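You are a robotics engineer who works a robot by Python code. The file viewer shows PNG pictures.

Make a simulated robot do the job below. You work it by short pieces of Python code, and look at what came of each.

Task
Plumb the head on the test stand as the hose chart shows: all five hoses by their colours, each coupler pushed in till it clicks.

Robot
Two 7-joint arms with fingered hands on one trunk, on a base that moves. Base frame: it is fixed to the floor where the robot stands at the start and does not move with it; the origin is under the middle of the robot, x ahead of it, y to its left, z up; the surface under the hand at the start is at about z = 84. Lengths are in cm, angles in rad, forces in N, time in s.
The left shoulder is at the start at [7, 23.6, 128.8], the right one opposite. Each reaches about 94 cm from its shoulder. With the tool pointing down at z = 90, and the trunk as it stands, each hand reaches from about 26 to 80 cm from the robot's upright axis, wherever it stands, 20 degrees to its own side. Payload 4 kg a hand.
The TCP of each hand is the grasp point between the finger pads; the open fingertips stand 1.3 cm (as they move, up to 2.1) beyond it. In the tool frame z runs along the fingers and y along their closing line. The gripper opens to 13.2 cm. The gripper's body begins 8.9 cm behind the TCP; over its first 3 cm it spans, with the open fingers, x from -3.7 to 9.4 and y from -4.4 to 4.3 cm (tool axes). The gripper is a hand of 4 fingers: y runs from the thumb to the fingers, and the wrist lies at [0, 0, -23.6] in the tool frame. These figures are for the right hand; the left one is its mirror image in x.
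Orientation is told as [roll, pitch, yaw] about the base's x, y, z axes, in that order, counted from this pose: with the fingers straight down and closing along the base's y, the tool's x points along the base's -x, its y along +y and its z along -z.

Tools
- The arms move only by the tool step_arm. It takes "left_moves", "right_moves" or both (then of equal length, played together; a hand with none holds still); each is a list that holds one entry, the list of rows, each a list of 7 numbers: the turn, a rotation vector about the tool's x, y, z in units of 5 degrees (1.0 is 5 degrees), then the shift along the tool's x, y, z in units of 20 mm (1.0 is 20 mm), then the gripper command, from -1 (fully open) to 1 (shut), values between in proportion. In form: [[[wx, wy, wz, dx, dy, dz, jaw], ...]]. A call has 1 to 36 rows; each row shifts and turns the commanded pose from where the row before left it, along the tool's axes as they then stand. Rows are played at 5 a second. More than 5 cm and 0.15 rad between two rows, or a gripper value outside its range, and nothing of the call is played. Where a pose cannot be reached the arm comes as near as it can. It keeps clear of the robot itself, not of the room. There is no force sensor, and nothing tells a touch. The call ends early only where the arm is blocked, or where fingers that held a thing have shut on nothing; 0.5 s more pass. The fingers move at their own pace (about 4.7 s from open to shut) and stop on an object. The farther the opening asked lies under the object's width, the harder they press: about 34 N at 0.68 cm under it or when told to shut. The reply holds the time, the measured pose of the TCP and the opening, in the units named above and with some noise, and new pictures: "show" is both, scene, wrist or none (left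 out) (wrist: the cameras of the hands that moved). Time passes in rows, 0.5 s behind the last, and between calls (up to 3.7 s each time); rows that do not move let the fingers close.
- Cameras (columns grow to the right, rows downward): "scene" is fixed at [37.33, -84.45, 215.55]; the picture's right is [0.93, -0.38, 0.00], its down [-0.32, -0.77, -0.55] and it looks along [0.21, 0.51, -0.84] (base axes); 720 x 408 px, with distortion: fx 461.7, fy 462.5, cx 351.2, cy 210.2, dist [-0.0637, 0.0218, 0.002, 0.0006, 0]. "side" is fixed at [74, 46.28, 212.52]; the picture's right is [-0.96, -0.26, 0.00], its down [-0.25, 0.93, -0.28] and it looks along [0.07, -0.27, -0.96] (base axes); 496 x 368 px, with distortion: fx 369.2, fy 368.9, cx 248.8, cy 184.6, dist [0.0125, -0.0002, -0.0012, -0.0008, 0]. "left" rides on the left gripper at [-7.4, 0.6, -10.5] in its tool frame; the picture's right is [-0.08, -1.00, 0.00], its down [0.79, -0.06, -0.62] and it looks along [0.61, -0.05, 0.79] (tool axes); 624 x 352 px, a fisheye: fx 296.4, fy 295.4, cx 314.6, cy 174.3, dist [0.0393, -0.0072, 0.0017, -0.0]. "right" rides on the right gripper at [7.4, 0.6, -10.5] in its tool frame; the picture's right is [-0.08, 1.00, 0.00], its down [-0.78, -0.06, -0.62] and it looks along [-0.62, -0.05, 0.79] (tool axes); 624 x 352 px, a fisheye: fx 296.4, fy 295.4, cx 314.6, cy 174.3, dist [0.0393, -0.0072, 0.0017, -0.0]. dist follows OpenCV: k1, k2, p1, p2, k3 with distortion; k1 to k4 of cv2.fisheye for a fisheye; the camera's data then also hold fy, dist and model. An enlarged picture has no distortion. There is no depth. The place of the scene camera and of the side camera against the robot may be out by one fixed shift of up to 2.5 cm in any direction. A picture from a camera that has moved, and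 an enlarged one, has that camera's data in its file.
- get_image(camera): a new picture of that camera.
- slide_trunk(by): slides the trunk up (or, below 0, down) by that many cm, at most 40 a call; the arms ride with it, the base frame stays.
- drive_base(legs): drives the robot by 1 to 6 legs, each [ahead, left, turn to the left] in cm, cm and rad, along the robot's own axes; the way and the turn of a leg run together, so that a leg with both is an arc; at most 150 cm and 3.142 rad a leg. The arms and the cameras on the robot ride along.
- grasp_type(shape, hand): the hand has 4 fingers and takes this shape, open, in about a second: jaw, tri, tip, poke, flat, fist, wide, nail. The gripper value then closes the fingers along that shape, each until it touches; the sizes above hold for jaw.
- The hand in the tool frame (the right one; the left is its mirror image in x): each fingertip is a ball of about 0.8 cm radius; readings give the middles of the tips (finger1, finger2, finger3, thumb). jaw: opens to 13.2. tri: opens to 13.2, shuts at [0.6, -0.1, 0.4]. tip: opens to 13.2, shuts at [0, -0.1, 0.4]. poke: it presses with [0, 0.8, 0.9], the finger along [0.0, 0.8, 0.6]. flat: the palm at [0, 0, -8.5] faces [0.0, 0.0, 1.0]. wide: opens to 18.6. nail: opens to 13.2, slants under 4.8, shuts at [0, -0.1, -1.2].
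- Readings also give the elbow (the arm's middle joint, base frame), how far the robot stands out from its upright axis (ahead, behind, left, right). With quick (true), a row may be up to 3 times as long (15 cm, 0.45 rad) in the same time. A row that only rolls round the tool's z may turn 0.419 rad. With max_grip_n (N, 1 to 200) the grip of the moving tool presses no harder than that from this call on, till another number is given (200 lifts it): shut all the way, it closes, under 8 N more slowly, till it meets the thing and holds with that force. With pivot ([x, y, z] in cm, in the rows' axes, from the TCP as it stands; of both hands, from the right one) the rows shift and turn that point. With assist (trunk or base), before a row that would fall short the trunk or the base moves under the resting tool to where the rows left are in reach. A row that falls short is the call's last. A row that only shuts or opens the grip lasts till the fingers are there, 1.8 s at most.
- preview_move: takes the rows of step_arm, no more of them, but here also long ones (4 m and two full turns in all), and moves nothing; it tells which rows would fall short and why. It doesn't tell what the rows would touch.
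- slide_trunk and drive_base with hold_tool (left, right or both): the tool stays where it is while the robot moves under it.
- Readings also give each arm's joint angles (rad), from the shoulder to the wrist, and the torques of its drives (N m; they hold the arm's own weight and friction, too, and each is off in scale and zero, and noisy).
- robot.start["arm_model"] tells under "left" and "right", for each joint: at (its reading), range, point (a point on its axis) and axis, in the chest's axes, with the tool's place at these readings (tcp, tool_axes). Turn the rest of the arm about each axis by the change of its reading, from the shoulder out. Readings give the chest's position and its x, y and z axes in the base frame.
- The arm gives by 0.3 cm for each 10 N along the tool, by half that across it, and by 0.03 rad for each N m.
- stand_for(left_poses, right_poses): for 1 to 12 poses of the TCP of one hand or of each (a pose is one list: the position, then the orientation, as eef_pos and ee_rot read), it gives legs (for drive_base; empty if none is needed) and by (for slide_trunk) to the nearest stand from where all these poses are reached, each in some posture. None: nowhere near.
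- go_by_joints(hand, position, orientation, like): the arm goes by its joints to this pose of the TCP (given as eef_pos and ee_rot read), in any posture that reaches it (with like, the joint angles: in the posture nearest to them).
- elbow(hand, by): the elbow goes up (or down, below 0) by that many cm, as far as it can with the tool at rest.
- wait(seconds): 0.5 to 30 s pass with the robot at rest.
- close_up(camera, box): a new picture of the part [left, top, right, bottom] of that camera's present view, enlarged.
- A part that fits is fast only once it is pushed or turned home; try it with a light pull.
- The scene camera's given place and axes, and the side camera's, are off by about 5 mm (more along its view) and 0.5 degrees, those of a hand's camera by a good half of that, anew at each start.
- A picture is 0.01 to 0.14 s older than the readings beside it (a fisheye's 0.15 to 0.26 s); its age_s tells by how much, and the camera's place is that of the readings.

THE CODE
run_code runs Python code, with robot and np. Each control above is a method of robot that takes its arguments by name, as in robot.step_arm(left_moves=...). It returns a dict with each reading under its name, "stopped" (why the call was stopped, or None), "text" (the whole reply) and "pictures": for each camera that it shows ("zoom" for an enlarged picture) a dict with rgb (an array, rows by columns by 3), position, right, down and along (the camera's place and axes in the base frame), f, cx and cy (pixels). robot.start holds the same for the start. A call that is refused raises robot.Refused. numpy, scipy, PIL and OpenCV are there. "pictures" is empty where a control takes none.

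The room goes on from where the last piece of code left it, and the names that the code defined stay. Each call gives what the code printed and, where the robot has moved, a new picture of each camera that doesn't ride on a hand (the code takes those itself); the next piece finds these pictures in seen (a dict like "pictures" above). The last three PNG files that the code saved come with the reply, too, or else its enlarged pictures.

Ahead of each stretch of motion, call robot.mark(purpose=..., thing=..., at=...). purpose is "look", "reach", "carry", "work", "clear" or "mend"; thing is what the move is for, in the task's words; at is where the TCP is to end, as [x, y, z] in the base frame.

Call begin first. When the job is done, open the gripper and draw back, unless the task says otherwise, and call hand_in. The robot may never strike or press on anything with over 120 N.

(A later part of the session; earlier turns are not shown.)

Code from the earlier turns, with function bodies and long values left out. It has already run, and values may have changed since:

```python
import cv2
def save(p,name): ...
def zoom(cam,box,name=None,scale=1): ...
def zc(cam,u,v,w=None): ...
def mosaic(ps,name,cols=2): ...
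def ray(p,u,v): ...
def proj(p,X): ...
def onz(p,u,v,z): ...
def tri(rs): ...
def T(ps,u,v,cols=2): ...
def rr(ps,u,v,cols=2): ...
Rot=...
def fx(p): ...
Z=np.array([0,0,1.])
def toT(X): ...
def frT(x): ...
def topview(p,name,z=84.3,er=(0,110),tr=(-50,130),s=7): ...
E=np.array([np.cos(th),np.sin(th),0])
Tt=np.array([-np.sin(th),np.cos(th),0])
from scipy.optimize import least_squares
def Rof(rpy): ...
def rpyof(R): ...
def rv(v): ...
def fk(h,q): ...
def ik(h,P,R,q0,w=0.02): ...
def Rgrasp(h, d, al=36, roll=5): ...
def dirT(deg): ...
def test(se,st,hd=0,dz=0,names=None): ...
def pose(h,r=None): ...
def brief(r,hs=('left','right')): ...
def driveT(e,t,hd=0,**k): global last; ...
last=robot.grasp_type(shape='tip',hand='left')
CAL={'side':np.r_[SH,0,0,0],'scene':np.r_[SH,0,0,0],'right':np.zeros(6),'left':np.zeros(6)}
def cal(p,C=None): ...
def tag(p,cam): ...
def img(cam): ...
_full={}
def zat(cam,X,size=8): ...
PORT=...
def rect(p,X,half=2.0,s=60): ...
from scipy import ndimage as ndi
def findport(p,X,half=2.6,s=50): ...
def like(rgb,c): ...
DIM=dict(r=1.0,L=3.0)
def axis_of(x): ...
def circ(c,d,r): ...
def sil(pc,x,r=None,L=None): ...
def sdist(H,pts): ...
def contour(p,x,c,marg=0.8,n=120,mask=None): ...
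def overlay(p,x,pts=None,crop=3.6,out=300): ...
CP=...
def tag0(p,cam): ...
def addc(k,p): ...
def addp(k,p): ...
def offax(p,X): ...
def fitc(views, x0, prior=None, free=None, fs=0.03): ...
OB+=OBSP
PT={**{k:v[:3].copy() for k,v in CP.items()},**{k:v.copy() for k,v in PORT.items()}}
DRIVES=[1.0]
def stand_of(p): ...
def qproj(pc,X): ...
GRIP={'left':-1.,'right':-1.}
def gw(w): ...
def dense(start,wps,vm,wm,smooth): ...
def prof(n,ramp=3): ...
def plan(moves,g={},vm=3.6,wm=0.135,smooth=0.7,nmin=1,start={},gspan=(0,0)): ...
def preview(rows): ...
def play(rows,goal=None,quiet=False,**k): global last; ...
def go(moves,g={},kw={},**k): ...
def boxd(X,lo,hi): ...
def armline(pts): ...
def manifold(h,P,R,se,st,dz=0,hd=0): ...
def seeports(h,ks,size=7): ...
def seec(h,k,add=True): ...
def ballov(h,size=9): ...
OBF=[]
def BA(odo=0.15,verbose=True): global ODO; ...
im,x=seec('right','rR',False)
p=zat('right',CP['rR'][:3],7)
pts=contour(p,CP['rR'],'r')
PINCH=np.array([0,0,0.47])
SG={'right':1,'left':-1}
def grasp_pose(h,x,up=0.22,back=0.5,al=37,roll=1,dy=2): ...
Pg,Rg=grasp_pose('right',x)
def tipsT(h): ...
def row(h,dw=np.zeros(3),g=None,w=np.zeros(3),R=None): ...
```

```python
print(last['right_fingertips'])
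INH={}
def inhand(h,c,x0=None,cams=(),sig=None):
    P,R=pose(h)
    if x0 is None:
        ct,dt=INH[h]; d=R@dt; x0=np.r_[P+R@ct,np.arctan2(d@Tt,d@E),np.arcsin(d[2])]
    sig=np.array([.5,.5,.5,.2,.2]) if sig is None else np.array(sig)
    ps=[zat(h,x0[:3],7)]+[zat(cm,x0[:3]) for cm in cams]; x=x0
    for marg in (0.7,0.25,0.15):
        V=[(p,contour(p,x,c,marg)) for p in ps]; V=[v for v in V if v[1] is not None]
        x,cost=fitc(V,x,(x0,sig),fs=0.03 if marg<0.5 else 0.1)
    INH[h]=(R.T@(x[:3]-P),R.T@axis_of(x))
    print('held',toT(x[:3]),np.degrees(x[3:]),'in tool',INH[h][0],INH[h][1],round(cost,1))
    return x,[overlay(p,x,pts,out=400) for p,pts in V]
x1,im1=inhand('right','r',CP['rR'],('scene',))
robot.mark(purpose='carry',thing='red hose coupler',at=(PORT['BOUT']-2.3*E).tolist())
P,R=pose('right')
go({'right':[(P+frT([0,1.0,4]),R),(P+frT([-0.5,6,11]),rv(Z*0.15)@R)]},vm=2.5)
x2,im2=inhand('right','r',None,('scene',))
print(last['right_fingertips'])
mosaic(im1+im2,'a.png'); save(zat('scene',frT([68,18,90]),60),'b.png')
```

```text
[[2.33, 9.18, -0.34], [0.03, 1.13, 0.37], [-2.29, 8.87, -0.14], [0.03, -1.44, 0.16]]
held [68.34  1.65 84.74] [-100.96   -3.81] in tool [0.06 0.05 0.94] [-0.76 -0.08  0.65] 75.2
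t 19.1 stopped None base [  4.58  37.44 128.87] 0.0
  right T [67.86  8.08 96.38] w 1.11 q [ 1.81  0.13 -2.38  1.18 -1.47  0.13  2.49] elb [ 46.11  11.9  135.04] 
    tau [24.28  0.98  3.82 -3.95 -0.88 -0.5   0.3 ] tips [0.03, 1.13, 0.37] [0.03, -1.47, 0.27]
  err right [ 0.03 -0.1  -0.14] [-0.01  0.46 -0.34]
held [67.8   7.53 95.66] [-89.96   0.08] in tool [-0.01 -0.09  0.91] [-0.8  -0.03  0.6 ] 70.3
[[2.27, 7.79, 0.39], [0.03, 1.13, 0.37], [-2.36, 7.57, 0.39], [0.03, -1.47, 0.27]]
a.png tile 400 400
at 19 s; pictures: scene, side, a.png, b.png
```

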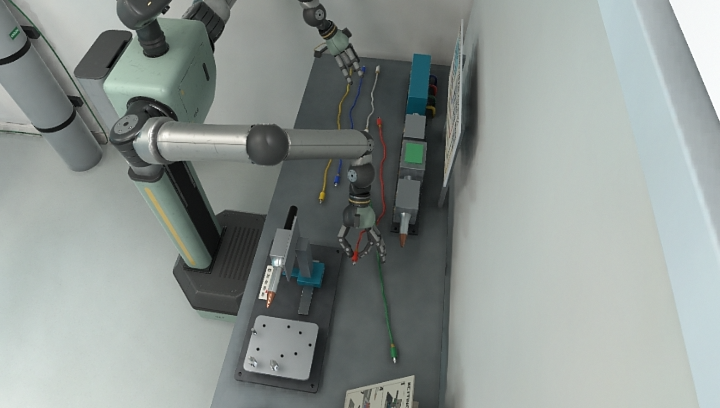

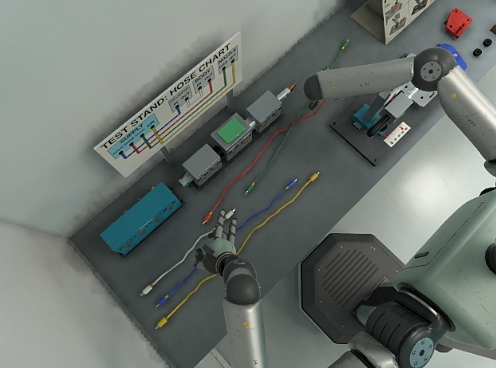

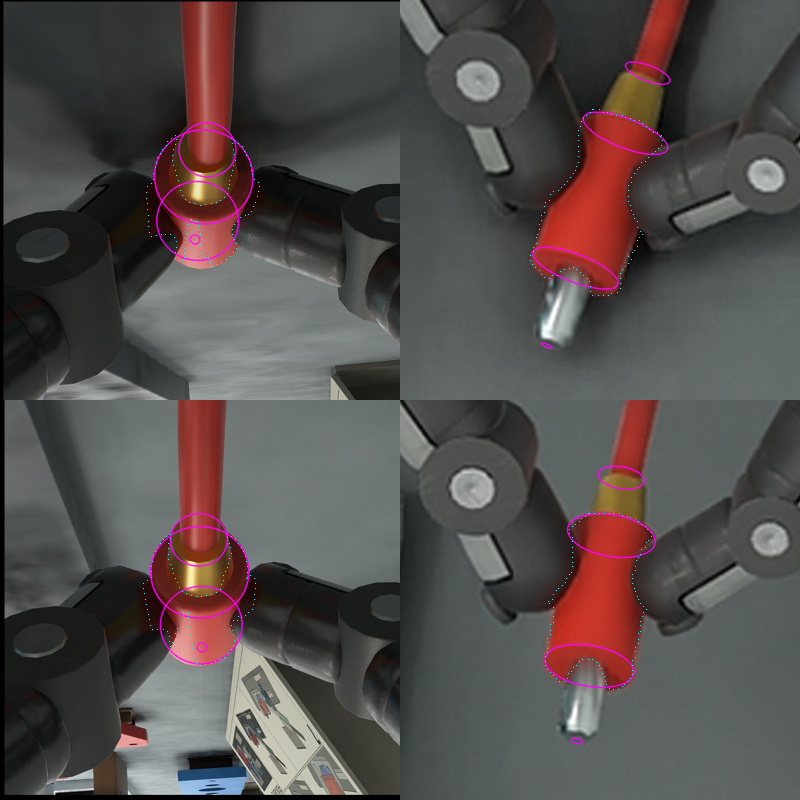

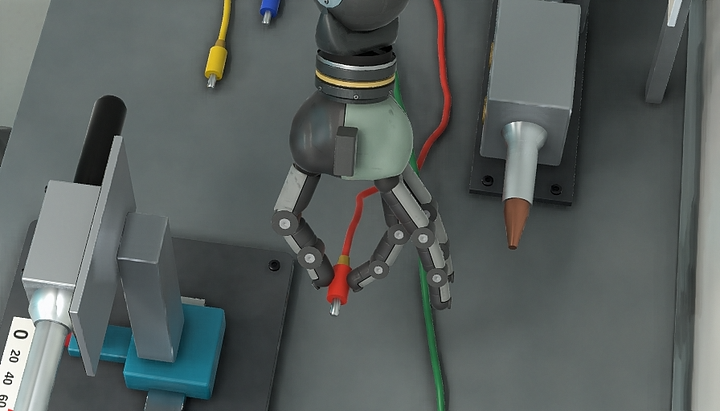

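```python
def like(rgb,c):
    f=ndi.gaussian_filter(rgb.astype(float),(0.7,0.7,0)); R_,G_,B_=f[...,0],f[...,1],f[...,2]
    if c=='r': return (R_-G_>50)&(G_-B_<25)
    if c=='g': return (G_-R_>28)&(G_-B_>12)
    if c=='b': return (B_-R_>50)
    if c=='y': return (R_-B_>70)&(G_-B_>50)
    if c=='w': return (f.min(2)>125)
PYAW=0.14
def port_pose(h,k,gap,roll=0,yaw=0,pitch=0,off=(0,0)):
    # pose that puts the held coupler's tip 'gap' before the port's face; roll lifts the idle fingers
    ct,dt=INH[h]; d=axis_of([0,0,0,np.radians(PYAW+yaw*SG[h]),np.radians(pitch)])
    yt=np.array([0,1.,0]); yt=yt-dt*(yt@dt); yt/=np.linalg.norm(yt)
    l=np.cross(Z,d); l/=np.linalg.norm(l); u=np.cross(d,l); y=SG[h]*l*np.cos(np.radians(roll))+u*np.sin(np.radians(roll))
    R=np.stack([d,y,np.cross(d,y)],1)@np.stack([dt,yt,np.cross(dt,yt)],1).T
    tip=PORT[k]-gap*dirT(PYAW)+off[0]*Tt+off[1]*Z
    return tip-R@(ct+dt*TIP),R
TIP=DIM['L']/2+1.4
x2,im2=inhand('right','r',None,('scene',))
Pp,Rp=port_pose('right','BOUT',3.0,roll=3)
mv={'right':[(frT([66,26,97]),Rgrasp('right',dirT(-45),37,2)),(frT([67.5,41,92.5]),Rgrasp('right',dirT(-5),37,3)),(Pp,Rp)]}
rows=plan(mv,vm=3.0); r=preview(rows)
if 'every row is in reach' in r['text']:
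    play(rows,{'right':(Pp,Rp)},max_grip_n=20); print(last['right_fingertips'])
    x3,im3=inhand('right','r',None,('scene','side'))
    mosaic(im2+im3,'a.png',3); mosaic([zat('right',PORT['BOUT'],9),img('right')],'b.png')
```

```text
held [67.78  7.48 95.7 ] [-88.91  -0.84] in tool [-0.08 -0.11  0.9 ] [-0.79 -0.02  0.61] 69.4
16 rows: every row is in reach
right fingertips at the last pose, as now bent (base frame): [[85.8, 8.6, 89.9], [84.0, 1.8, 91.0], [88.8, 6.6, 92.8], [82.7, -0.4, 90.9]]
t 22.9 stopped None base [  4.58  37.44 128.72] 0.0
  right T [70.86 43.63 91.1 ] w 1.13 q [ 1.73 -0.07 -2.19  1.43 -0.87 -0.42  1.52] elb [ 46.24  18.82 132.55] 
    tau [22.79  2.64  5.91 -2.96  0.56 -0.75  0.35] tips [0.04, 1.16, 0.48] [0.03, -1.47, 0.27]
  err right [-0.1  -0.08 -0.07] [-0.06 -0.16  0.01]
[[2.27, 7.79, 0.39], [0.04, 1.16, 0.48], [-2.36, 7.57, 0.39], [0.03, -1.47, 0.27]]
held [71.49 43.64 90.41] [ 0.13 -1.69] in tool [-0.08 -0.04  0.93] [-0.77 -0.02  0.64] 118.4
a.png tile 400 400
b.png tile 624 624
at 23 s; pictures: scene, side, a.png, b.png
```

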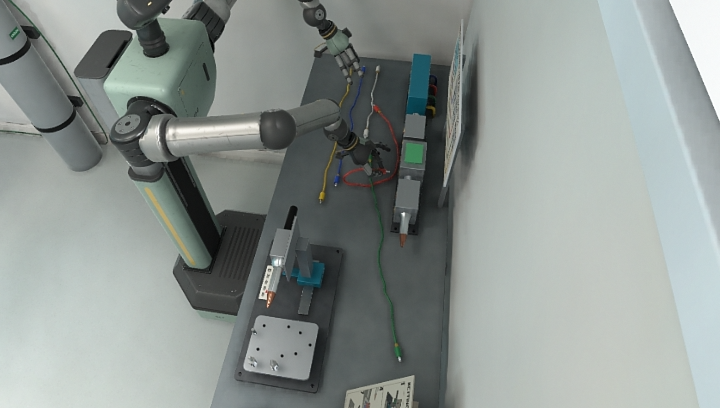

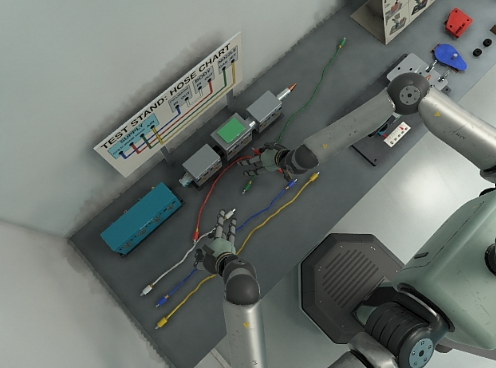

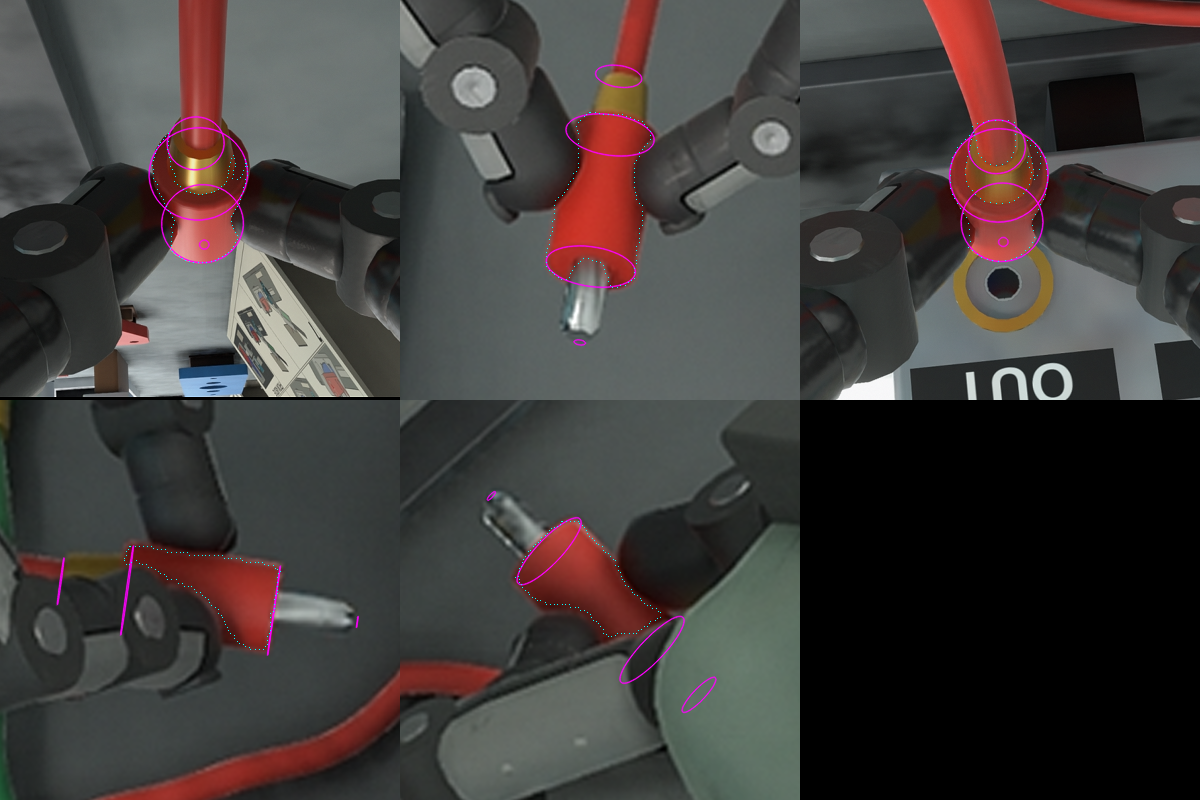

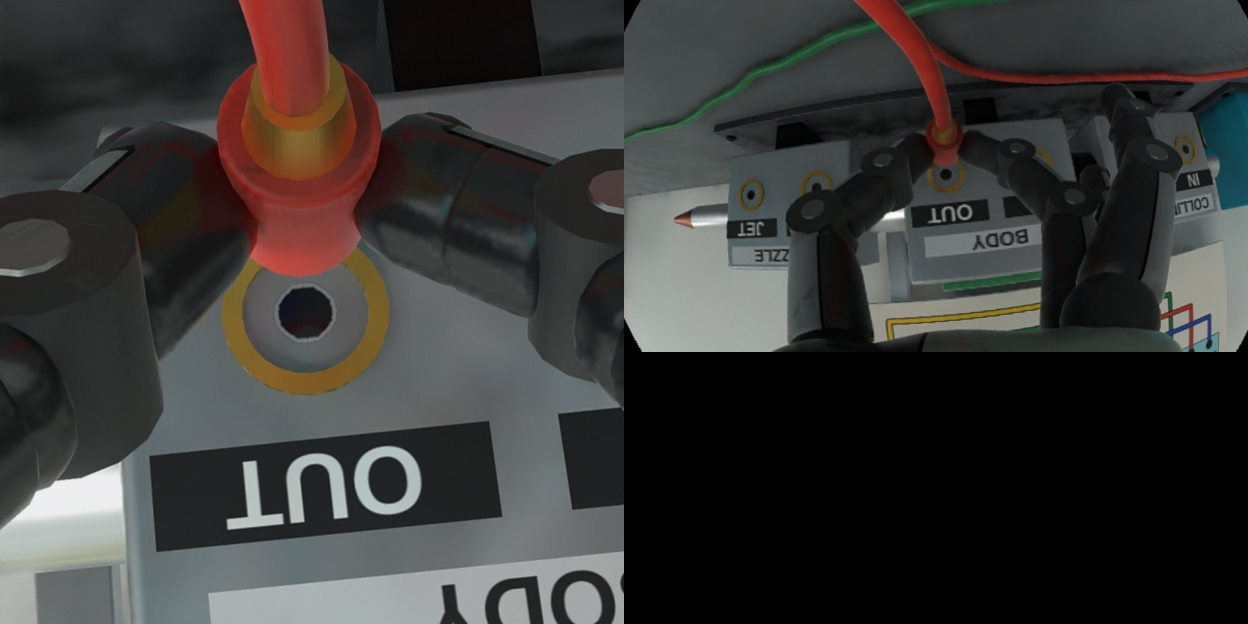

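```python
ims=seeports('right',['BOUT','JET'],6)
for o in OB[-2:]:
    oo,d=ray(cal(o[1]),*o[2]); X=oo+d*((PORT[o[0]]-oo)@E)/(d@E); print(toT(X-PORT[o[0]]))
mosaic(ims,'a.png')
a=zat('scene',frT([66,50,88]),50);b=zat('side',frT([66,55,88]),55)
mosaic([cv2.resize(a['rgb'],None,fx=1.5,fy=1.5,interpolation=cv2.INTER_CUBIC),cv2.resize(b['rgb'],None,fx=1.7,fy=1.7,interpolation=cv2.INTER_CUBIC)],'b.png',1)
save(img('left'),'c.png')
print(tipsT('right'))
```

```text
BOUT 0.78; JET 0.78; [ 0.   -0.09  0.  ]
[-0.   -0.08 -0.05]
a.png tile 260 260
b.png tile 1080 627
[[69.16 51.46 89.8 ]
 [71.1  44.81 90.76]
 [72.82 51.17 92.63]
 [71.03 42.17 90.79]]
at 23 s; pictures: a.png, b.png, c.png
```

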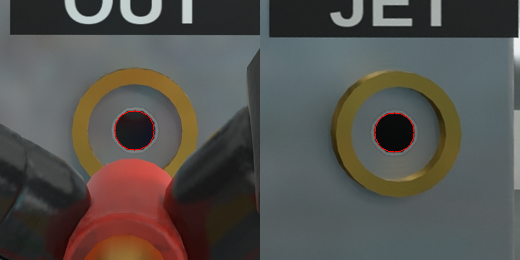

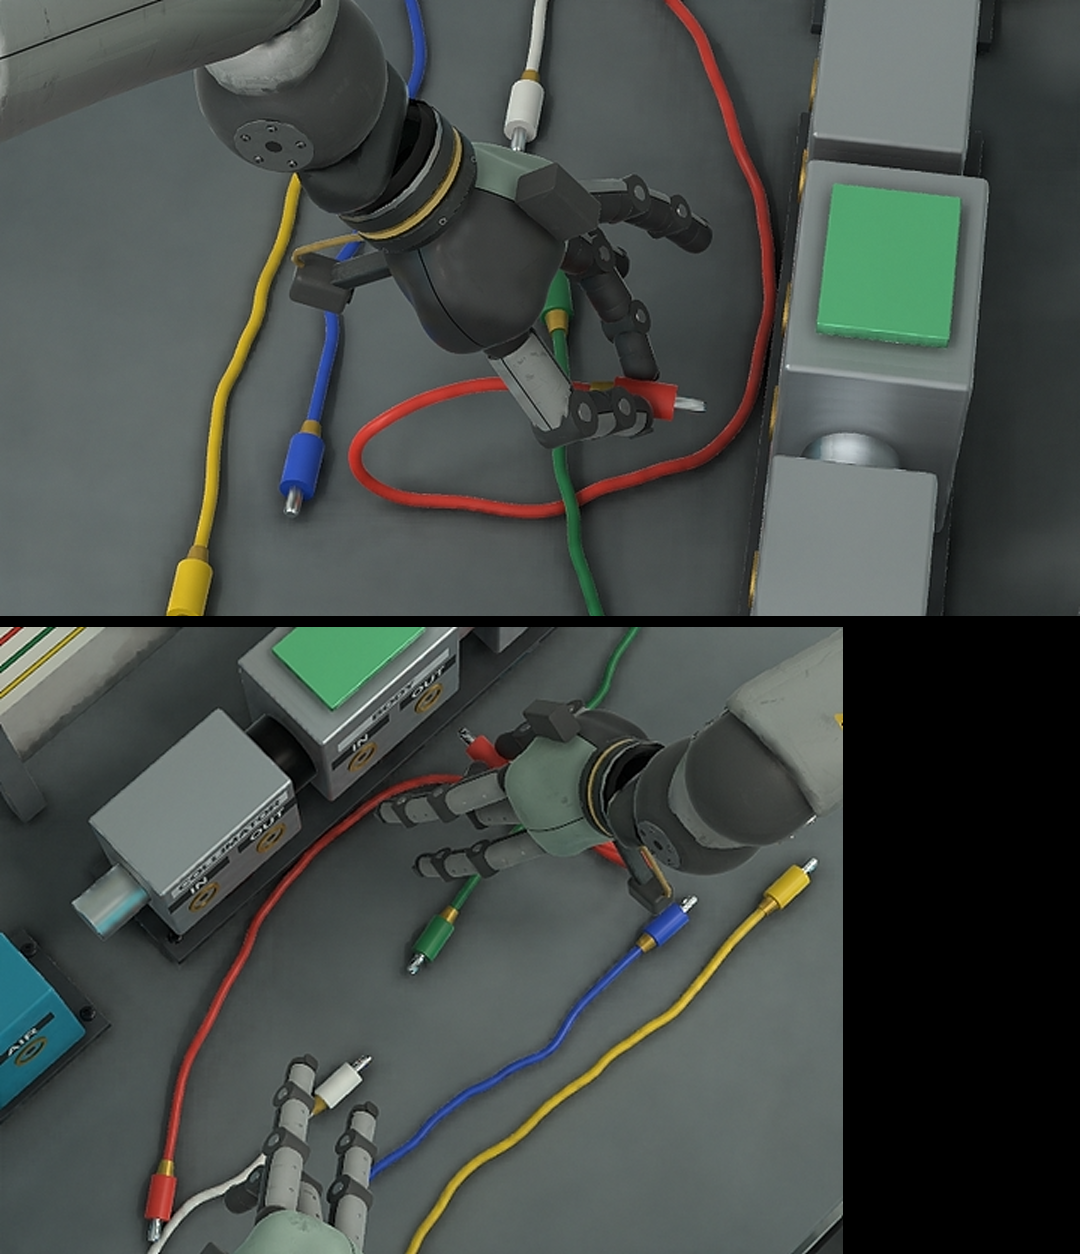

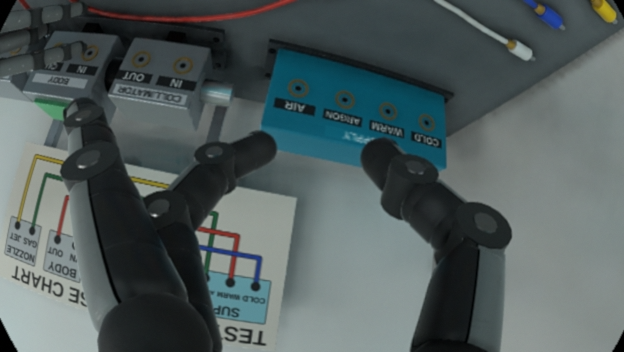

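```python
OFF=(-0.08,0.0)
Pp,Rp=port_pose('right','BOUT',0.4,roll=3,off=OFF)
go({'right':[(Pp,Rp)]},{'right':gw(0.7)},vm=1.2,kw=dict(max_grip_n=200)); print(last['right_fingertips'])
def tiperr(h,k,x):
    e=toT(x[:3]+axis_of(x)*TIP-PORT[k]); print('tip-port',e,'ang',np.degrees(x[3:]),'idle front e',round(tipsT(h)[2][0]+0.8-toT(PORT[k])[0],2)); return e
x3,im3=inhand('right','r',None,('scene','side')); tiperr('right','BOUT',x3)
mosaic(im3,'a.png',3)
```

```text
t 24.4 stopped None base [  4.58  37.44 128.73] 0.0
  right T [73.53 43.7  91.32] w 1.14 q [ 1.68 -0.05 -2.16  1.34 -0.85 -0.44  1.41] elb [ 46.35  18.69 130.84] 
    tau [22.09  2.07  6.69 -2.82  0.62 -0.62  0.49] tips [0.04, 1.16, 0.48] [0.03, -1.47, 0.27]
  err right [0.01 0.14 0.16] [-0.08  0.2   0.31]
[[2.27, 7.79, 0.39], [0.04, 1.16, 0.48], [-2.36, 7.57, 0.39], [0.03, -1.47, 0.27]]
held [74.23 43.65 90.28] [ 2.02 -0.26] in tool [ 0.12 -0.13  1.24] [-0.77  0.01  0.64] 125.6
tip-port [-0.35  0.08 -0.23] ang [ 2.02 -0.26] idle front e -1.09
a.png tile 400 400
at 24 s; pictures: scene, side, a.png
```

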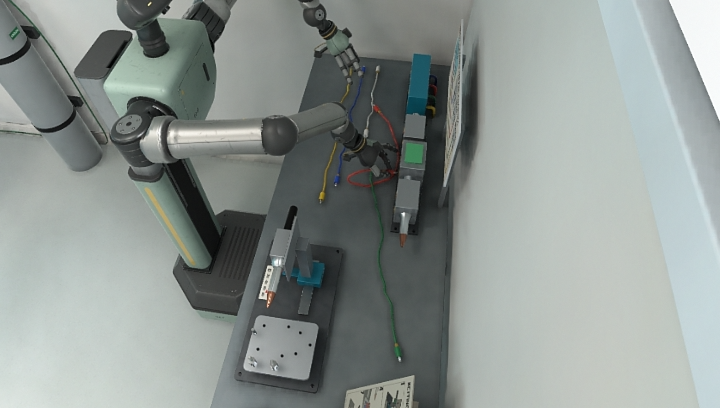

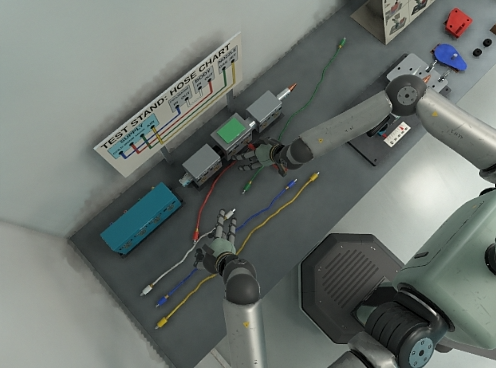

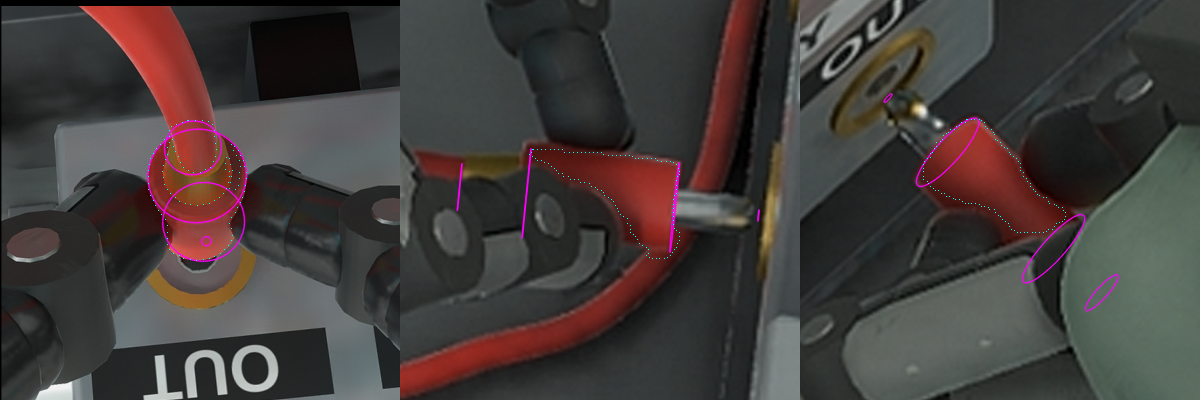

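```python
def frame(d):
    l=np.cross(Z,d); l/=np.linalg.norm(l); return l,np.cross(d,l)
def model_pts(x,spec):
    d=axis_of(x); l,u=frame(d); a,r,ph=spec[:,0:1],spec[:,1:2],spec[:,2:3]
    return x[:3]+a*d+r*(np.cos(ph)*l+np.sin(ph)*u)
def spec_for(p,x):
    pc=cal(p); d=axis_of(x); l,u=frame(d); v=pc['position']-x[:3]; p0=np.arctan2(v@u,v@l); L=DIM['L'];r=DIM['r']; D=np.radians; s=[]
    hw=np.arccos(min(r/np.hypot(v@u,v@l),1))
    if p['cam'] in('left','right'):
        s+=[(-L/2,r,p0+D(a),0) for a in np.arange(-140,141,5)]
        s+=[(L/2,r,p0+D(a),0) for a in np.arange(-55,56,3)]
    else:
        s+=[(L/2,r,p0+D(a),0) for a in np.arange(-70,71,10)]
        for sg in(1,-1): s+=[(a,r,p0+sg*hw,1) for a in np.linspace(0.6,L/2-0.1,8)]
    return np.array(s)
def edgefit(ps,x0,sig=(.5,.5,.5,.2,.2),rngs=(0.25,0.12,0.06,0.05),prior=None):
    x=x0.copy(); sig=np.array(sig); pcs=[cal(p) for p in ps]; F=[ndi.gaussian_filter(p['rgb'].astype(np.float32),(1,1,0)) for p in ps]; xp=x0 if prior is None else prior
    for rg in rngs:
        M=[]
        for p,pc,f in zip(ps,pcs,F):
            sp=spec_for(p,x); k=pc['f']/((x[:3]-pc['position'])@pc['along']); q=proj(pc,model_pts(x,sp)); s2=sp.copy(); s2[:,2]+=0.01*(sp[:,3]==0); s2[:,0]+=0.01*(sp[:,3]==1)
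            t=proj(pc,model_pts(x,s2))-q; t/=np.linalg.norm(t,axis=1)[:,None]; n=np.c_[t[:,1],-t[:,0]]
            o=np.arange(-rg*k-1,rg*k+1.01,0.25); G=(q[:,None]+o[None,:,None]*n[:,None]).astype(np.float32)
            v=cv2.remap(f,G[...,0],G[...,1],cv2.INTER_CUBIC); ch=np.stack([v[...,0]-v[...,1],v[...,2]-v[...,1],v.mean(2)*0.8],2)
            gr=np.linalg.norm(ndi.gaussian_filter1d(ch,3,axis=1,order=1),axis=2); j=gr.argmax(1)
            M.append((sp,q+o[j][:,None]*n,n,k,1.0 if p['cam'] in('left','right') else 0.6))
        def fn(x):
            out=[(x-xp)/sig]
            for pc,(sp,e,n,k,w) in zip(pcs,M):
                dd=np.sum((proj(pc,model_pts(x,sp))-e)*n,1)/k/max(rg/4,0.015); out.append(np.sign(dd)*np.sqrt(np.log1p(dd*dd))*w)
            return np.concatenate(out)
        s=least_squares(fn,x,x_scale=[1,1,1,.3,.3]); x=s.x
    return x,s.cost,[m[1] for m in M]
ps=[zat('right',x3[:3],5),zat('scene',x3[:3]),zat('side',x3[:3])]
xa,c,e=edgefit(ps[:1],x3); tiperr('right','BOUT',xa); print(toT(xa[:3]),c)
xb,c,e=edgefit(ps,x3); tiperr('right','BOUT',xb); print(toT(xb[:3]),c)
P,R=pose('right'); print(R.T@(xa[:3]-P),R.T@(xb[:3]-P))
mosaic([ps[0]['rgb']]+[overlay(p,xb,ee,crop=2.2 if i==0 else 3.6,out=620) for i,(p,ee) in enumerate(zip(ps,e))],'a.png')
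```

```text
tip-port [-0.4  -0.09 -0.26] ang [-0.58 -0.85] idle front e -1.09
[74.17 43.6  90.28] 14.215001749898176
tip-port [-0.34 -0.07 -0.27] ang [-0.39 -0.73] idle front e -1.09
[74.23 43.6  90.27] 29.02707616341139
[ 0.17 -0.18  1.2 ] [ 0.13 -0.17  1.25]
a.png tile 624 624
at 24 s; pictures: a.png
```

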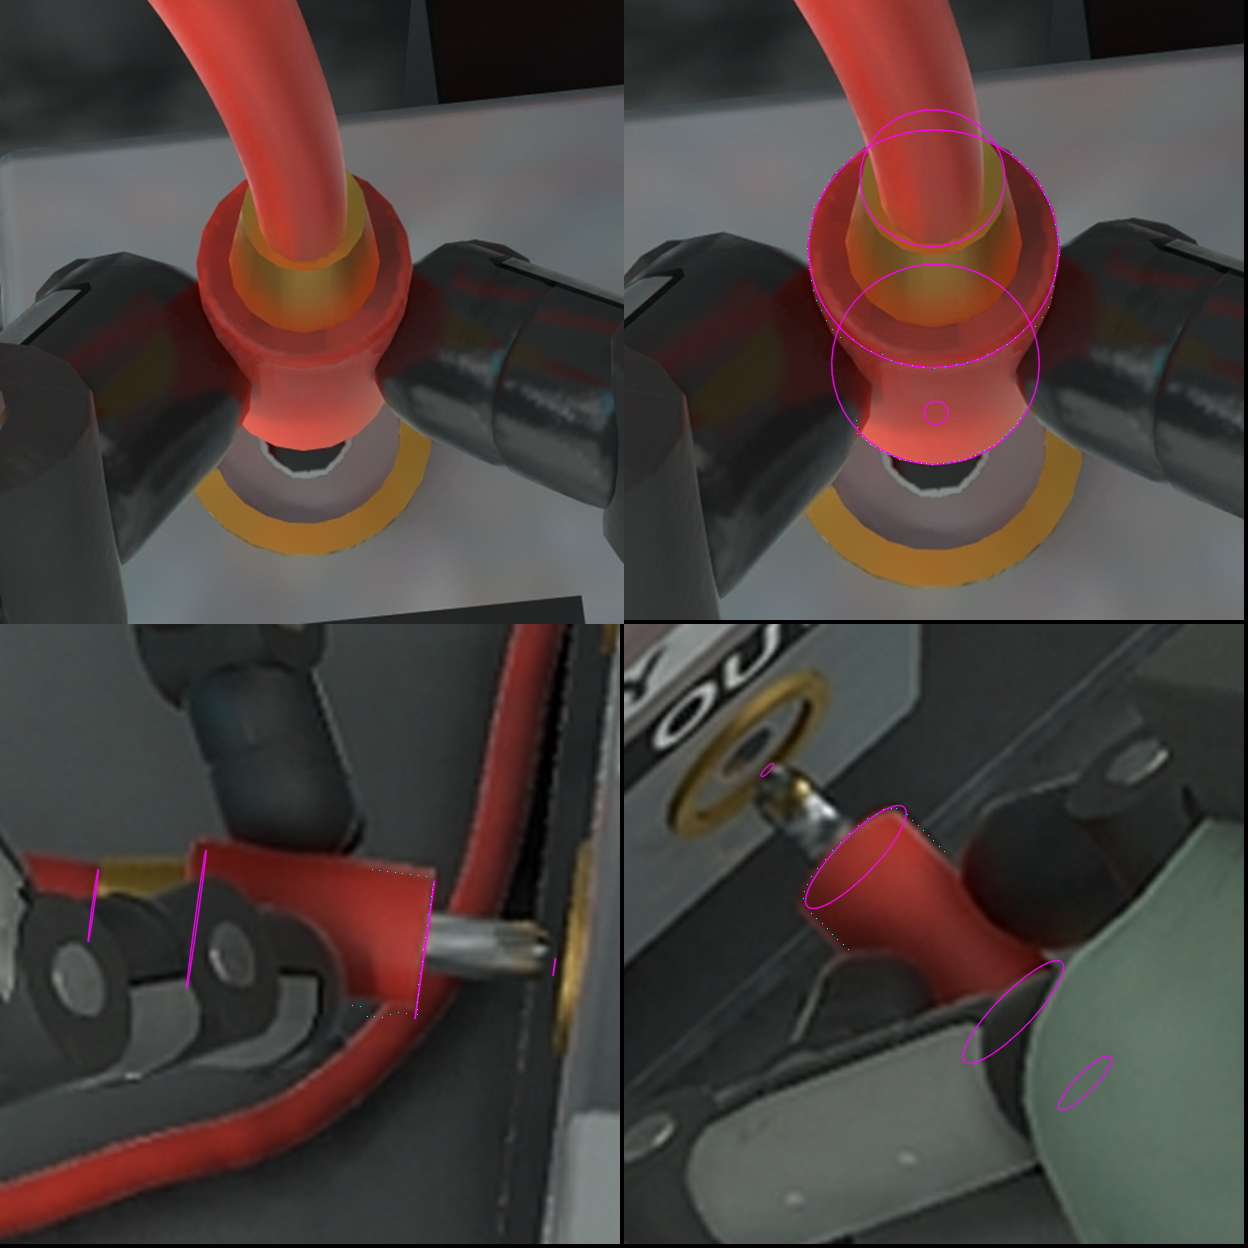

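```python
r=robot.get_image(camera='right'); print(r.keys(), r['text'])
MOUNT={}
for h,s in[('right',1),('left',-1)]:
    L_=[o[1] for o in OB if o[1]['cam']==h]
    for t_ in sorted({p['time'] for p in L_}):
        p=[p for p in L_ if p['time']==t_][0]; print(h,t_,p['toolR'].T@(p['position']-p['toolP']),(p['toolR'].T@np.stack([p['right'],p['down'],p['along']],1)*100).ravel())
for p in ps[:1]+[img('right'),img('right')]: print(p['toolR'].T@(p['position']-p['toolP']),(p['toolR'].T@np.stack([p['right'],p['down'],p['along']],1)*100).ravel(),p['age_s'])
```

```text
dict_keys(['stopped', 'text', 'taken', 'pictures']) taken
right 0 [  7.28   0.42 -10.58] [ -7.63 -78.44 -61.56  99.71  -6.03  -4.69  -0.03 -61.74  78.67]
right 4.2 [  7.18   0.5  -10.61] [ -7.74 -78.34 -61.67  99.7   -6.15  -4.71  -0.11 -61.85  78.58]
right 12.7 [  7.34   0.71 -10.48] [ -7.65 -78.31 -61.72  99.71  -6.01  -4.73  -0.01 -61.9   78.54]
right 22.9 [  7.23   0.72 -10.67] [ -7.9  -78.63 -61.28  99.69  -6.25  -4.82  -0.04 -61.47  78.88]
left 4.2 [ -7.47   0.68 -10.61] [ -7.98  78.35  61.62 -99.68  -6.45  -4.72   0.28 -61.8   78.62]
left 12.7 [ -7.36   0.55 -10.56] [ -7.4   78.43  61.6  -99.73  -5.82  -4.57   0.01 -61.77  78.64]
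[  7.5    0.58 -10.41] [ -7.65 -78.48 -61.49  99.71  -6.05  -4.69  -0.04 -61.67  78.72] 0.19
[  7.5    0.58 -10.41] [ -7.65 -78.48 -61.49  99.71  -6.05  -4.69  -0.04 -61.67  78.72] 0.19
[  7.5    0.58 -10.41] [ -7.65 -78.48 -61.49  99.71  -6.05  -4.69  -0.04 -61.67  78.72] 0.19
at 24 s; pictures: none, as the robot has not moved
```

```python
def _mount(s):
    A_=np.array([[-0.077*1,0.997*s,0],[-0.7845*s,-0.0607,-0.617],[-0.6153*s,-0.0475,0.7868]]).T; U,_,V=np.linalg.svd(A_); return np.array([7.37*s,0.6,-10.53]),U@V
MOUNT={'right':_mount(1),'left':_mount(-1)}
def toolfrom(p):
    m,A_=MOUNT[p['cam']]; R=np.stack([p['right'],p['down'],p['along']],1)@A_.T; return p['position']-R@m,R
def tag(p,cam):
    p=dict(p); p['cam']=cam; p['time']=last['time']
    A_=np.stack([p['right'],p['down'],p['along']],1); U,_,V=np.linalg.svd(A_); p['right'],p['down'],p['along']=(U@V).T
    if cam in('left','right'): p['toolP'],p['toolR']=toolfrom(p)
    return p
def full(cam):
    if _full.get(cam,{}).get('time')!=last['time']: _full[cam]=img(cam)
    return _full[cam]
_full.clear()
def pose(h,r=None): p=full(h); return p['toolP'].copy(),p['toolR'].copy()
N=[]
for h,o,d,t in OBF:
    p=[q[1] for q in OB if q[1]['cam']==h and q[1]['time']==12.7][0]; P2_,R2=toolfrom(p)
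    N.append((h,R2.T@(p['toolP']+p['toolR']@o-P2_),R2.T@p['toolR']@d,t))
OBF=N
for _,p,_ in OB:
    if p['cam'] in MOUNT: p['toolP'],p['toolR']=toolfrom(p)
BA(0.03)
TIP=2.62
def held(h,x0=None,cams=(),sig=(.5,.5,.5,.2,.2)):
    P,R=pose(h)
    if x0 is None:
        ct,dt=INH[h]; d=R@dt; x0=np.r_[P+R@ct,np.arctan2(d@Tt,d@E),np.arcsin(d[2])]
    ps=[zat(h,x0[:3],5)]; x,c,e=edgefit(ps,x0,sig)
    INH[h]=(R.T@(x[:3]-P),R.T@axis_of(x))
    print('held',toT(x[:3]),np.degrees(x[3:]),'in tool',INH[h][0],INH[h][1],'cost',round(c,1))
    return x,[overlay(ps[0],x,e[0],crop=2.2,out=420)]+[overlay(zat(cm,x[:3]),x,out=420) for cm in cams]
x3,im=held('right',xb); tiperr('right','BOUT',x3)
def force(h,r0,r1):
    q=np.array(r1[h+'_joint angles']); Jm=np.stack([(fk(h,q+1e-4*np.eye(7)[i])[0]-fk(h,q)[0])/1e-2 for i in range(7)])
    dt=np.array(r1[h+'_joint torques'])-np.array(r0[h+'_joint torques']); w=np.array([1,1,1,1,2.5,2.5,2.5])
    F=np.linalg.lstsq(Jm*w[:,None],dt*w,rcond=None)[0]; return toT(np.array(r1['chest axes']).T@F)
robot.mark(purpose='work',thing='red hose coupler into BODY OUT',at=port_pose('right','BOUT',-1.2,roll=3,yaw=5)[0].tolist())
r0=last
go({'right':[port_pose('right','BOUT',0.25,roll=3,yaw=2)]},vm=0.5)
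x3,im=held('right',None,('scene','side')); tiperr('right','BOUT',x3); mosaic(im,'a.png',3)
```

```text
side [ 0.59 -0.23 -1.49] [-0.    0.12  0.16]
scene [ 0.74 -0.82 -1.79] [0.17 0.11 0.19]
right [ 0.14 -0.38 -0.31] [ 0.16 -0.19 -0.1 ]
left [0.24 0.17 0.23] [ 0.12 -0.16 -0.13]
odo [-0.03 -0.01 -0.01  0.01  0.    0.  ] cost 15.14606526535579 59
AIR [77.17 78.22 90.56]; ARGON [77.15 84.22 90.57]; BIN [77.28 49.69 90.54]; BOUT [77.29 43.68 90.54]; CIN [77.22 63.6  90.56]; COLD [77.11 96.22 90.57]; COUT [77.24 57.8  90.56]; GAS [77.32 34.56 90.55]; JET [77.34 28.76 90.55]; WARM [77.13 90.23 90.57]; bL [ 57.24 100.34  84.86]; bR [56.2  41.78 84.86]; gL [64.03 53.14 84.88]; gR [ 80.89 -15.37  84.86]; rL [67.72 69.45 84.88]; rR [68.46  1.49 84.88]; wL [ 63.29 101.6   84.87]; wR [63.22 65.07 84.88]; yL [ 52.11 104.51  84.86]; yR [52.42 34.02 84.87]; 
worst [('rR', 'right', 0, 0.03), ('BIN', 'right', 4.2, 0.03), ('rR', 'side', 0, 0.02), ('BOUT', 'right', 4.2, 0.02), ('rR', 'right', 4.2, 0.02)]
held [74.16 43.67 90.31] [-0.59 -0.79] in tool [ 0.02 -0.09  1.05] [-0.76 -0.04  0.64] cost 14.3
tip-port [-0.51 -0.03 -0.26] ang [-0.59 -0.79] idle front e -1.11
t 25.5 stopped None base [  4.58  37.44 128.73] 0.0
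  right T [73.93 43.45 91.41] w 1.14 q [ 1.7  -0.02 -2.18  1.37 -0.79 -0.45  1.36] elb [ 46.51  17.65 131.22] 
    tau [21.44  1.07  6.51 -3.71  0.65 -0.69  0.43] tips [0.04, 1.16, 0.48] [0.03, -1.47, 0.27]
  err right [ 0.09 -0.07  0.18] [ 0.24 -0.11 -0.26]
held [74.5  43.51 90.73] [1.95 0.16] in tool [ 0.02 -0.09  1.03] [-0.76 -0.04  0.64] cost 16.4
tip-port [-0.18 -0.08  0.2 ] ang [1.95 0.16] idle front e -1.13
a.png tile 420 420
at 25 s; pictures: scene, side, a.png
```

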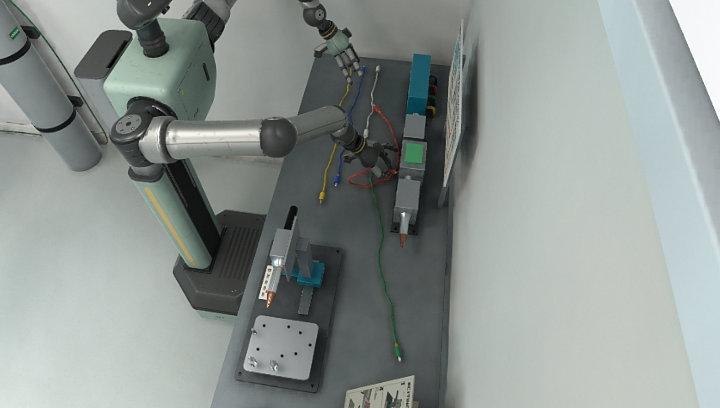

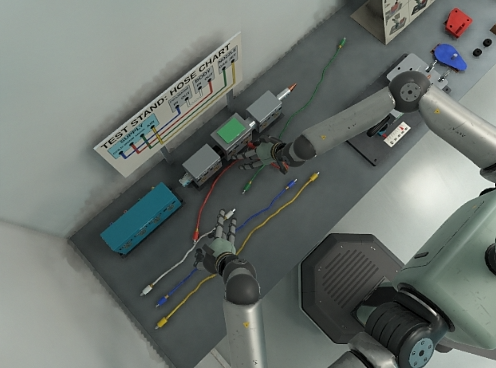

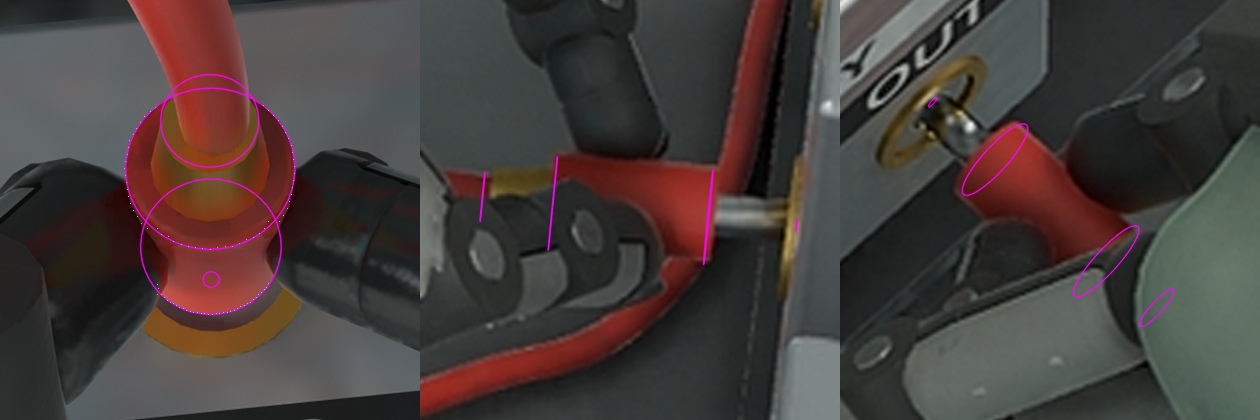

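```python
RING=dict(ri=0.93,ro=1.25,p=0.17)
def ringfit(p,X,free=False,dbg=False):
    pc=cal(p); f=ndi.gaussian_filter(p['rgb'].astype(np.float32),(0.8,0.8,0)); x=np.array([0,0,RING['ri'],RING['ro']]); ph=np.radians(np.arange(0,360,3.))
    dirs=np.cos(ph)[:,None]*Tt+np.sin(ph)[:,None]*Z; rs=np.arange(0.55,1.65,0.005)
    for it in range(3):
        c=X-RING['p']*E+x[0]*Tt+x[1]*Z; G=proj(pc,(c+dirs[:,None]*rs[None,:,None]).reshape(-1,3)).reshape(len(ph),len(rs),2).astype(np.float32)
        v=cv2.remap(f,G[...,0],G[...,1],cv2.INTER_LINEAR); b=v[...,1]-v[...,2]; lum=v.mean(2); pts=[]
        for i in range(len(ph)):
            bi=b[i]; j=ndi.uniform_filter1d(bi,40,mode='constant').argmax(); top=bi[j]
            if j<45 or j>len(rs)-46: continue
            lo=max(bi[j-45],bi[j+45])
            if top-lo<18 or min(lum[i,j-45],lum[i,j+45])<35: continue
            th_=(top+lo)/2; a=j; 
            while a>0 and bi[a]>th_: a-=1
            e=j
            while e<len(rs)-1 and bi[e]>th_: e+=1
            if 0.25<rs[e]-rs[a]<0.45: pts.append((ph[i],rs[a]+.0025,rs[e]-.0025))
        if len(pts)<6: print('ring not found',len(pts)); return None
        pts=np.array(pts); u=np.c_[np.cos(pts[:,0]),np.sin(pts[:,0])]; A_=x[:2]+u*pts[:,1:2]; B_=x[:2]+u*pts[:,2:3]
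        vv=toT(pc['position']-X); sh=vv[1:]/-vv[0]*RING['p']   # where the ring's foot shows in its front plane
        def fn(y):
            ra=np.maximum(np.linalg.norm(A_-y[:2],axis=1),np.linalg.norm(A_-y[:2]-sh,axis=1))-y[2]; rb=np.minimum(np.linalg.norm(B_-y[:2],axis=1),np.linalg.norm(B_-y[:2]-sh,axis=1))-y[3]
            return np.r_[ra,rb,(y[2:]-[RING['ri'],RING['ro']])*(0.01 if free else 100)]
        x=least_squares(fn,x,loss='soft_l1',f_scale=0.015).x
    if dbg: print('ring',np.round(x,3).tolist(),len(pts))
    return x[0]*Tt+x[1]*Z
for k,p,uv in OB:
    if k in PORT and p['time'] in(22.9,12.7) and k not in('BIN',):
        oo,d=ray(cal(p),*uv); X=oo+d*((PORT[k]-oo)@E)/(d@E); print(k,p['cam'],end=' '); ringfit(p,X,True,True)
p=zat('right',PORT['BOUT'],6); o=ringfit(p,PORT['BOUT'],dbg=True)
ringfit(ps[0],PORT['BOUT'],dbg=True)
save(p,'a.png')
```

```text
BOUT left ring [0.022, 0.025, 0.994, 1.167] 69
COUT left ring [0.02, 0.038, 0.972, 1.2] 116
CIN left ring [0.015, 0.033, 0.961, 1.211] 103
AIR left ring [-0.006, 0.021, 0.962, 1.215] 120
ARGON left ring [-0.01, 0.023, 0.966, 1.214] 120
WARM left ring [-0.015, 0.018, 0.975, 1.206] 120
COLD left ring [-0.025, 0.025, 0.981, 1.198] 120
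BOUT right ring [0.001, 0.008, 0.946, 1.233] 85
JET right ring [0.01, 0.014, 0.971, 1.21] 87
ring [-0.037, -0.044, 0.93, 1.25] 36
ring [-0.051, -0.059, 0.93, 1.25] 49
at 25 s; pictures: a.png
```

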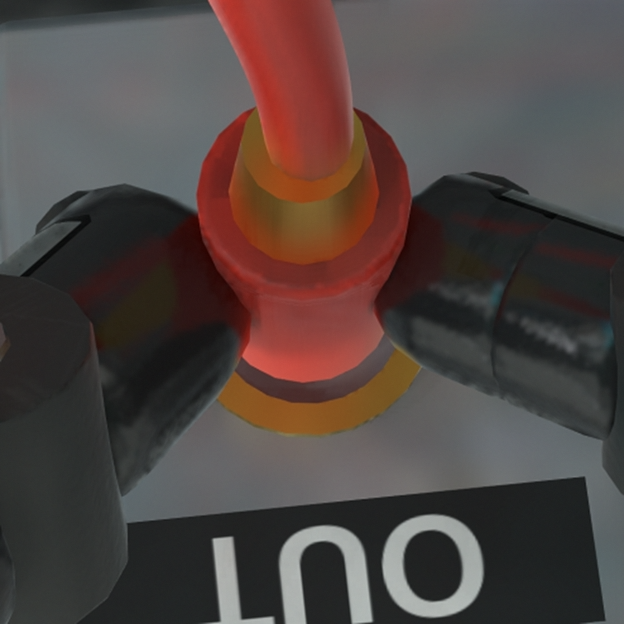

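```python
RING.update(ri=0.946,ro=1.233,p=0.15)
LOG=[]
def logp(h): 
    P,R=pose(h); print('  cam-tcp',toT(P),'reading-cam',toT(np.array(last[h+'_eef_pos'])-P))
def check(h,k,cams=('scene','side'),x0=None):
    x,im=held(h,x0,cams); o=ringfit(zat(h,PORT[k],6),PORT[k])
    off=(0,0) if o is None else tuple(toT(o)[1:])
    e=toT(x[:3]+axis_of(x)*TIP-PORT[k])-[0,*off]; print('ring off',np.array(off),'TIP-PORT',e,'idle front',round(tipsT(h)[2][0]+0.8-toT(PORT[k])[0],2)); logp(h)
    return x,off,e,im
x,OFF,e,im=check('right','BOUT'); r0=last
go({'right':[port_pose('right','BOUT',0.1,roll=3,yaw=2,off=OFF),port_pose('right','BOUT',-0.55,roll=3,yaw=3,off=OFF)]},vm=0.25,smooth=0.2)
x,OFF,e,im=check('right','BOUT'); print('F',force('right',r0,last)); mosaic(im,'a.png',3)
```

```text
held [74.51 43.51 90.73] [1.94 0.13] in tool [ 0.02 -0.09  1.04] [-0.76 -0.04  0.64] cost 15.3
ring off [-0.04 -0.04] TIP-PORT [-0.17 -0.05  0.23] idle front -1.13
  cam-tcp [73.85 43.5  91.53] reading-cam [ 0.08 -0.05 -0.12]
t 27.3 stopped None base [  4.58  37.44 128.71] 0.0
  right T [74.3  43.55 91.14] w 1.12 q [ 1.69 -0.02 -2.18  1.35 -0.77 -0.43  1.32] elb [ 46.44  17.64 131.15] 
    tau [22.47  1.58  6.09 -4.16  1.06 -0.96  0.28] tips [0.02, 1.14, 0.42] [0.02, -1.42, 0.28]
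  err right [-0.21  0.01  0.11] [ 0.05  0.07 -0.04]
held [74.97 43.49 90.62] [1.8  0.74] in tool [ 0.05 -0.1   0.99] [-0.77 -0.06  0.63] cost 21.1
ring off [-0.11  0.1 ] TIP-PORT [0.29 0.   0.02] idle front -0.76
  cam-tcp [74.36 43.49 91.42] reading-cam [-0.06  0.06 -0.28]
F [ 2.36  0.7  -0.32]
a.png tile 420 420
at 27 s; pictures: scene, side, a.png
```

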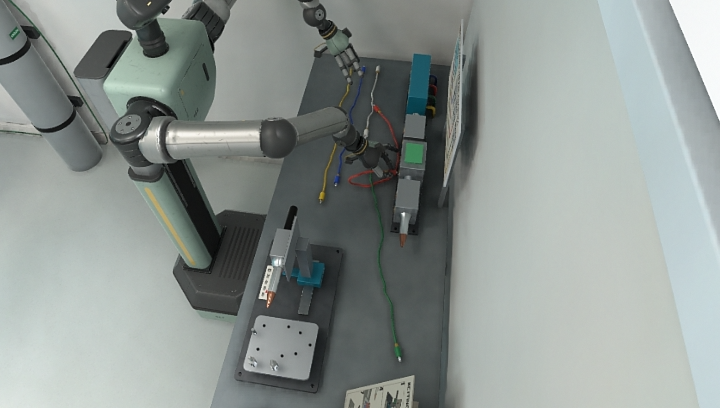

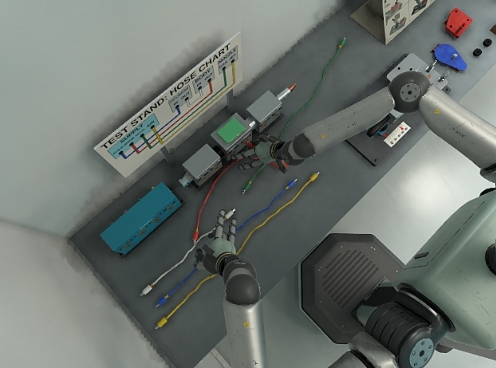

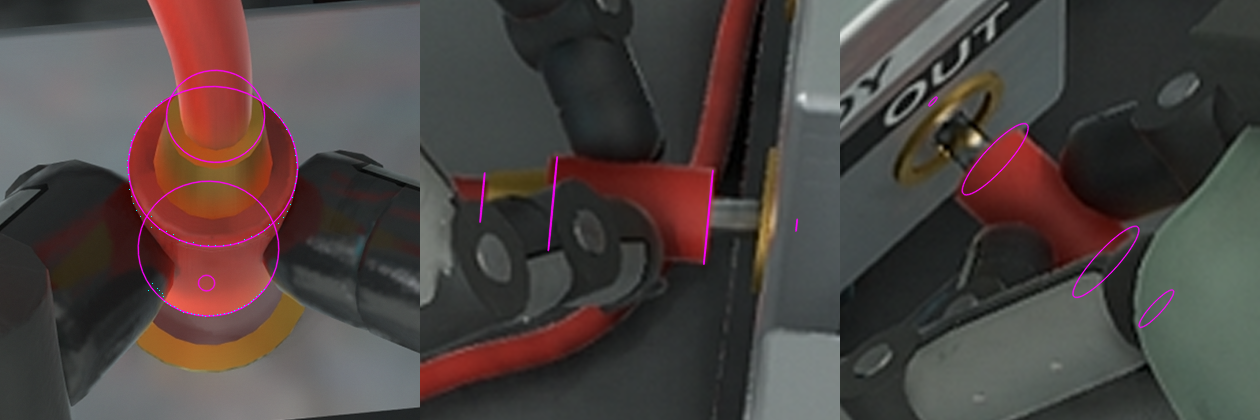

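```python
def push(h,d,yaw=0,n=6,pitch=0,lat=(0,0),g=None,kw={}):
    P,R=pose(h); ct,dt=INH[h]; piv=P+R@(ct+dt*(TIP-0.6)); Q=rv(Z*np.radians(yaw*SG[h]))@rv(-Tt*np.radians(pitch))
    tgt=(piv+Q@(P-piv)+d*dirT(PYAW)+lat[0]*Tt+lat[1]*Z,Q@R)
    return go({h:[tgt]},{} if g is None else {h:g},nmin=n,kw=kw)
push('right',1.2,2.5)
x,OFF,e,im=check('right','BOUT'); print('F',force('right',r0,last),last['right_fingertips']); mosaic(im,'a.png',3)
mosaic([zat('scene',PORT['BOUT']+3*Tt),zat('side',PORT['BOUT']+3*Tt)],'b.png')
```

```text
t 29.0 stopped None base [  4.58  37.44 128.7 ] 0.0
  right T [75.52 43.57 91.72] w 0.92 q [ 1.7  -0.01 -2.2   1.32 -0.71 -0.38  1.24] elb [ 46.36  16.86 131.15] 
    tau [21.31  4.01  4.07 -5.78  0.14 -1.11  0.28] tips [0.01, 0.71, 0.29] [0.04, -1.04, 0.08]
  err right [-0.05  0.15  0.34] [0.12 0.25 0.47]
held [76.23 43.53 90.8 ] [9.95 9.45] in tool [ 0.06 -0.16  1.19] [-0.86  0.04  0.51] cost 57.3
ring not found 1
ring off [0 0] TIP-PORT [1.49 0.3  0.69] idle front -0.0
  cam-tcp [75.51 43.53 91.76] reading-cam [ 0.01  0.04 -0.04]
F [ 5.78 -1.85 -3.97] [[2.27, 7.79, 0.39], [0.01, 0.71, 0.29], [-2.36, 7.57, 0.39], [0.04, -1.04, 0.08]]
a.png tile 420 420
b.png tile 720 411
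at 29 s; pictures: scene, side, a.png, b.png
```

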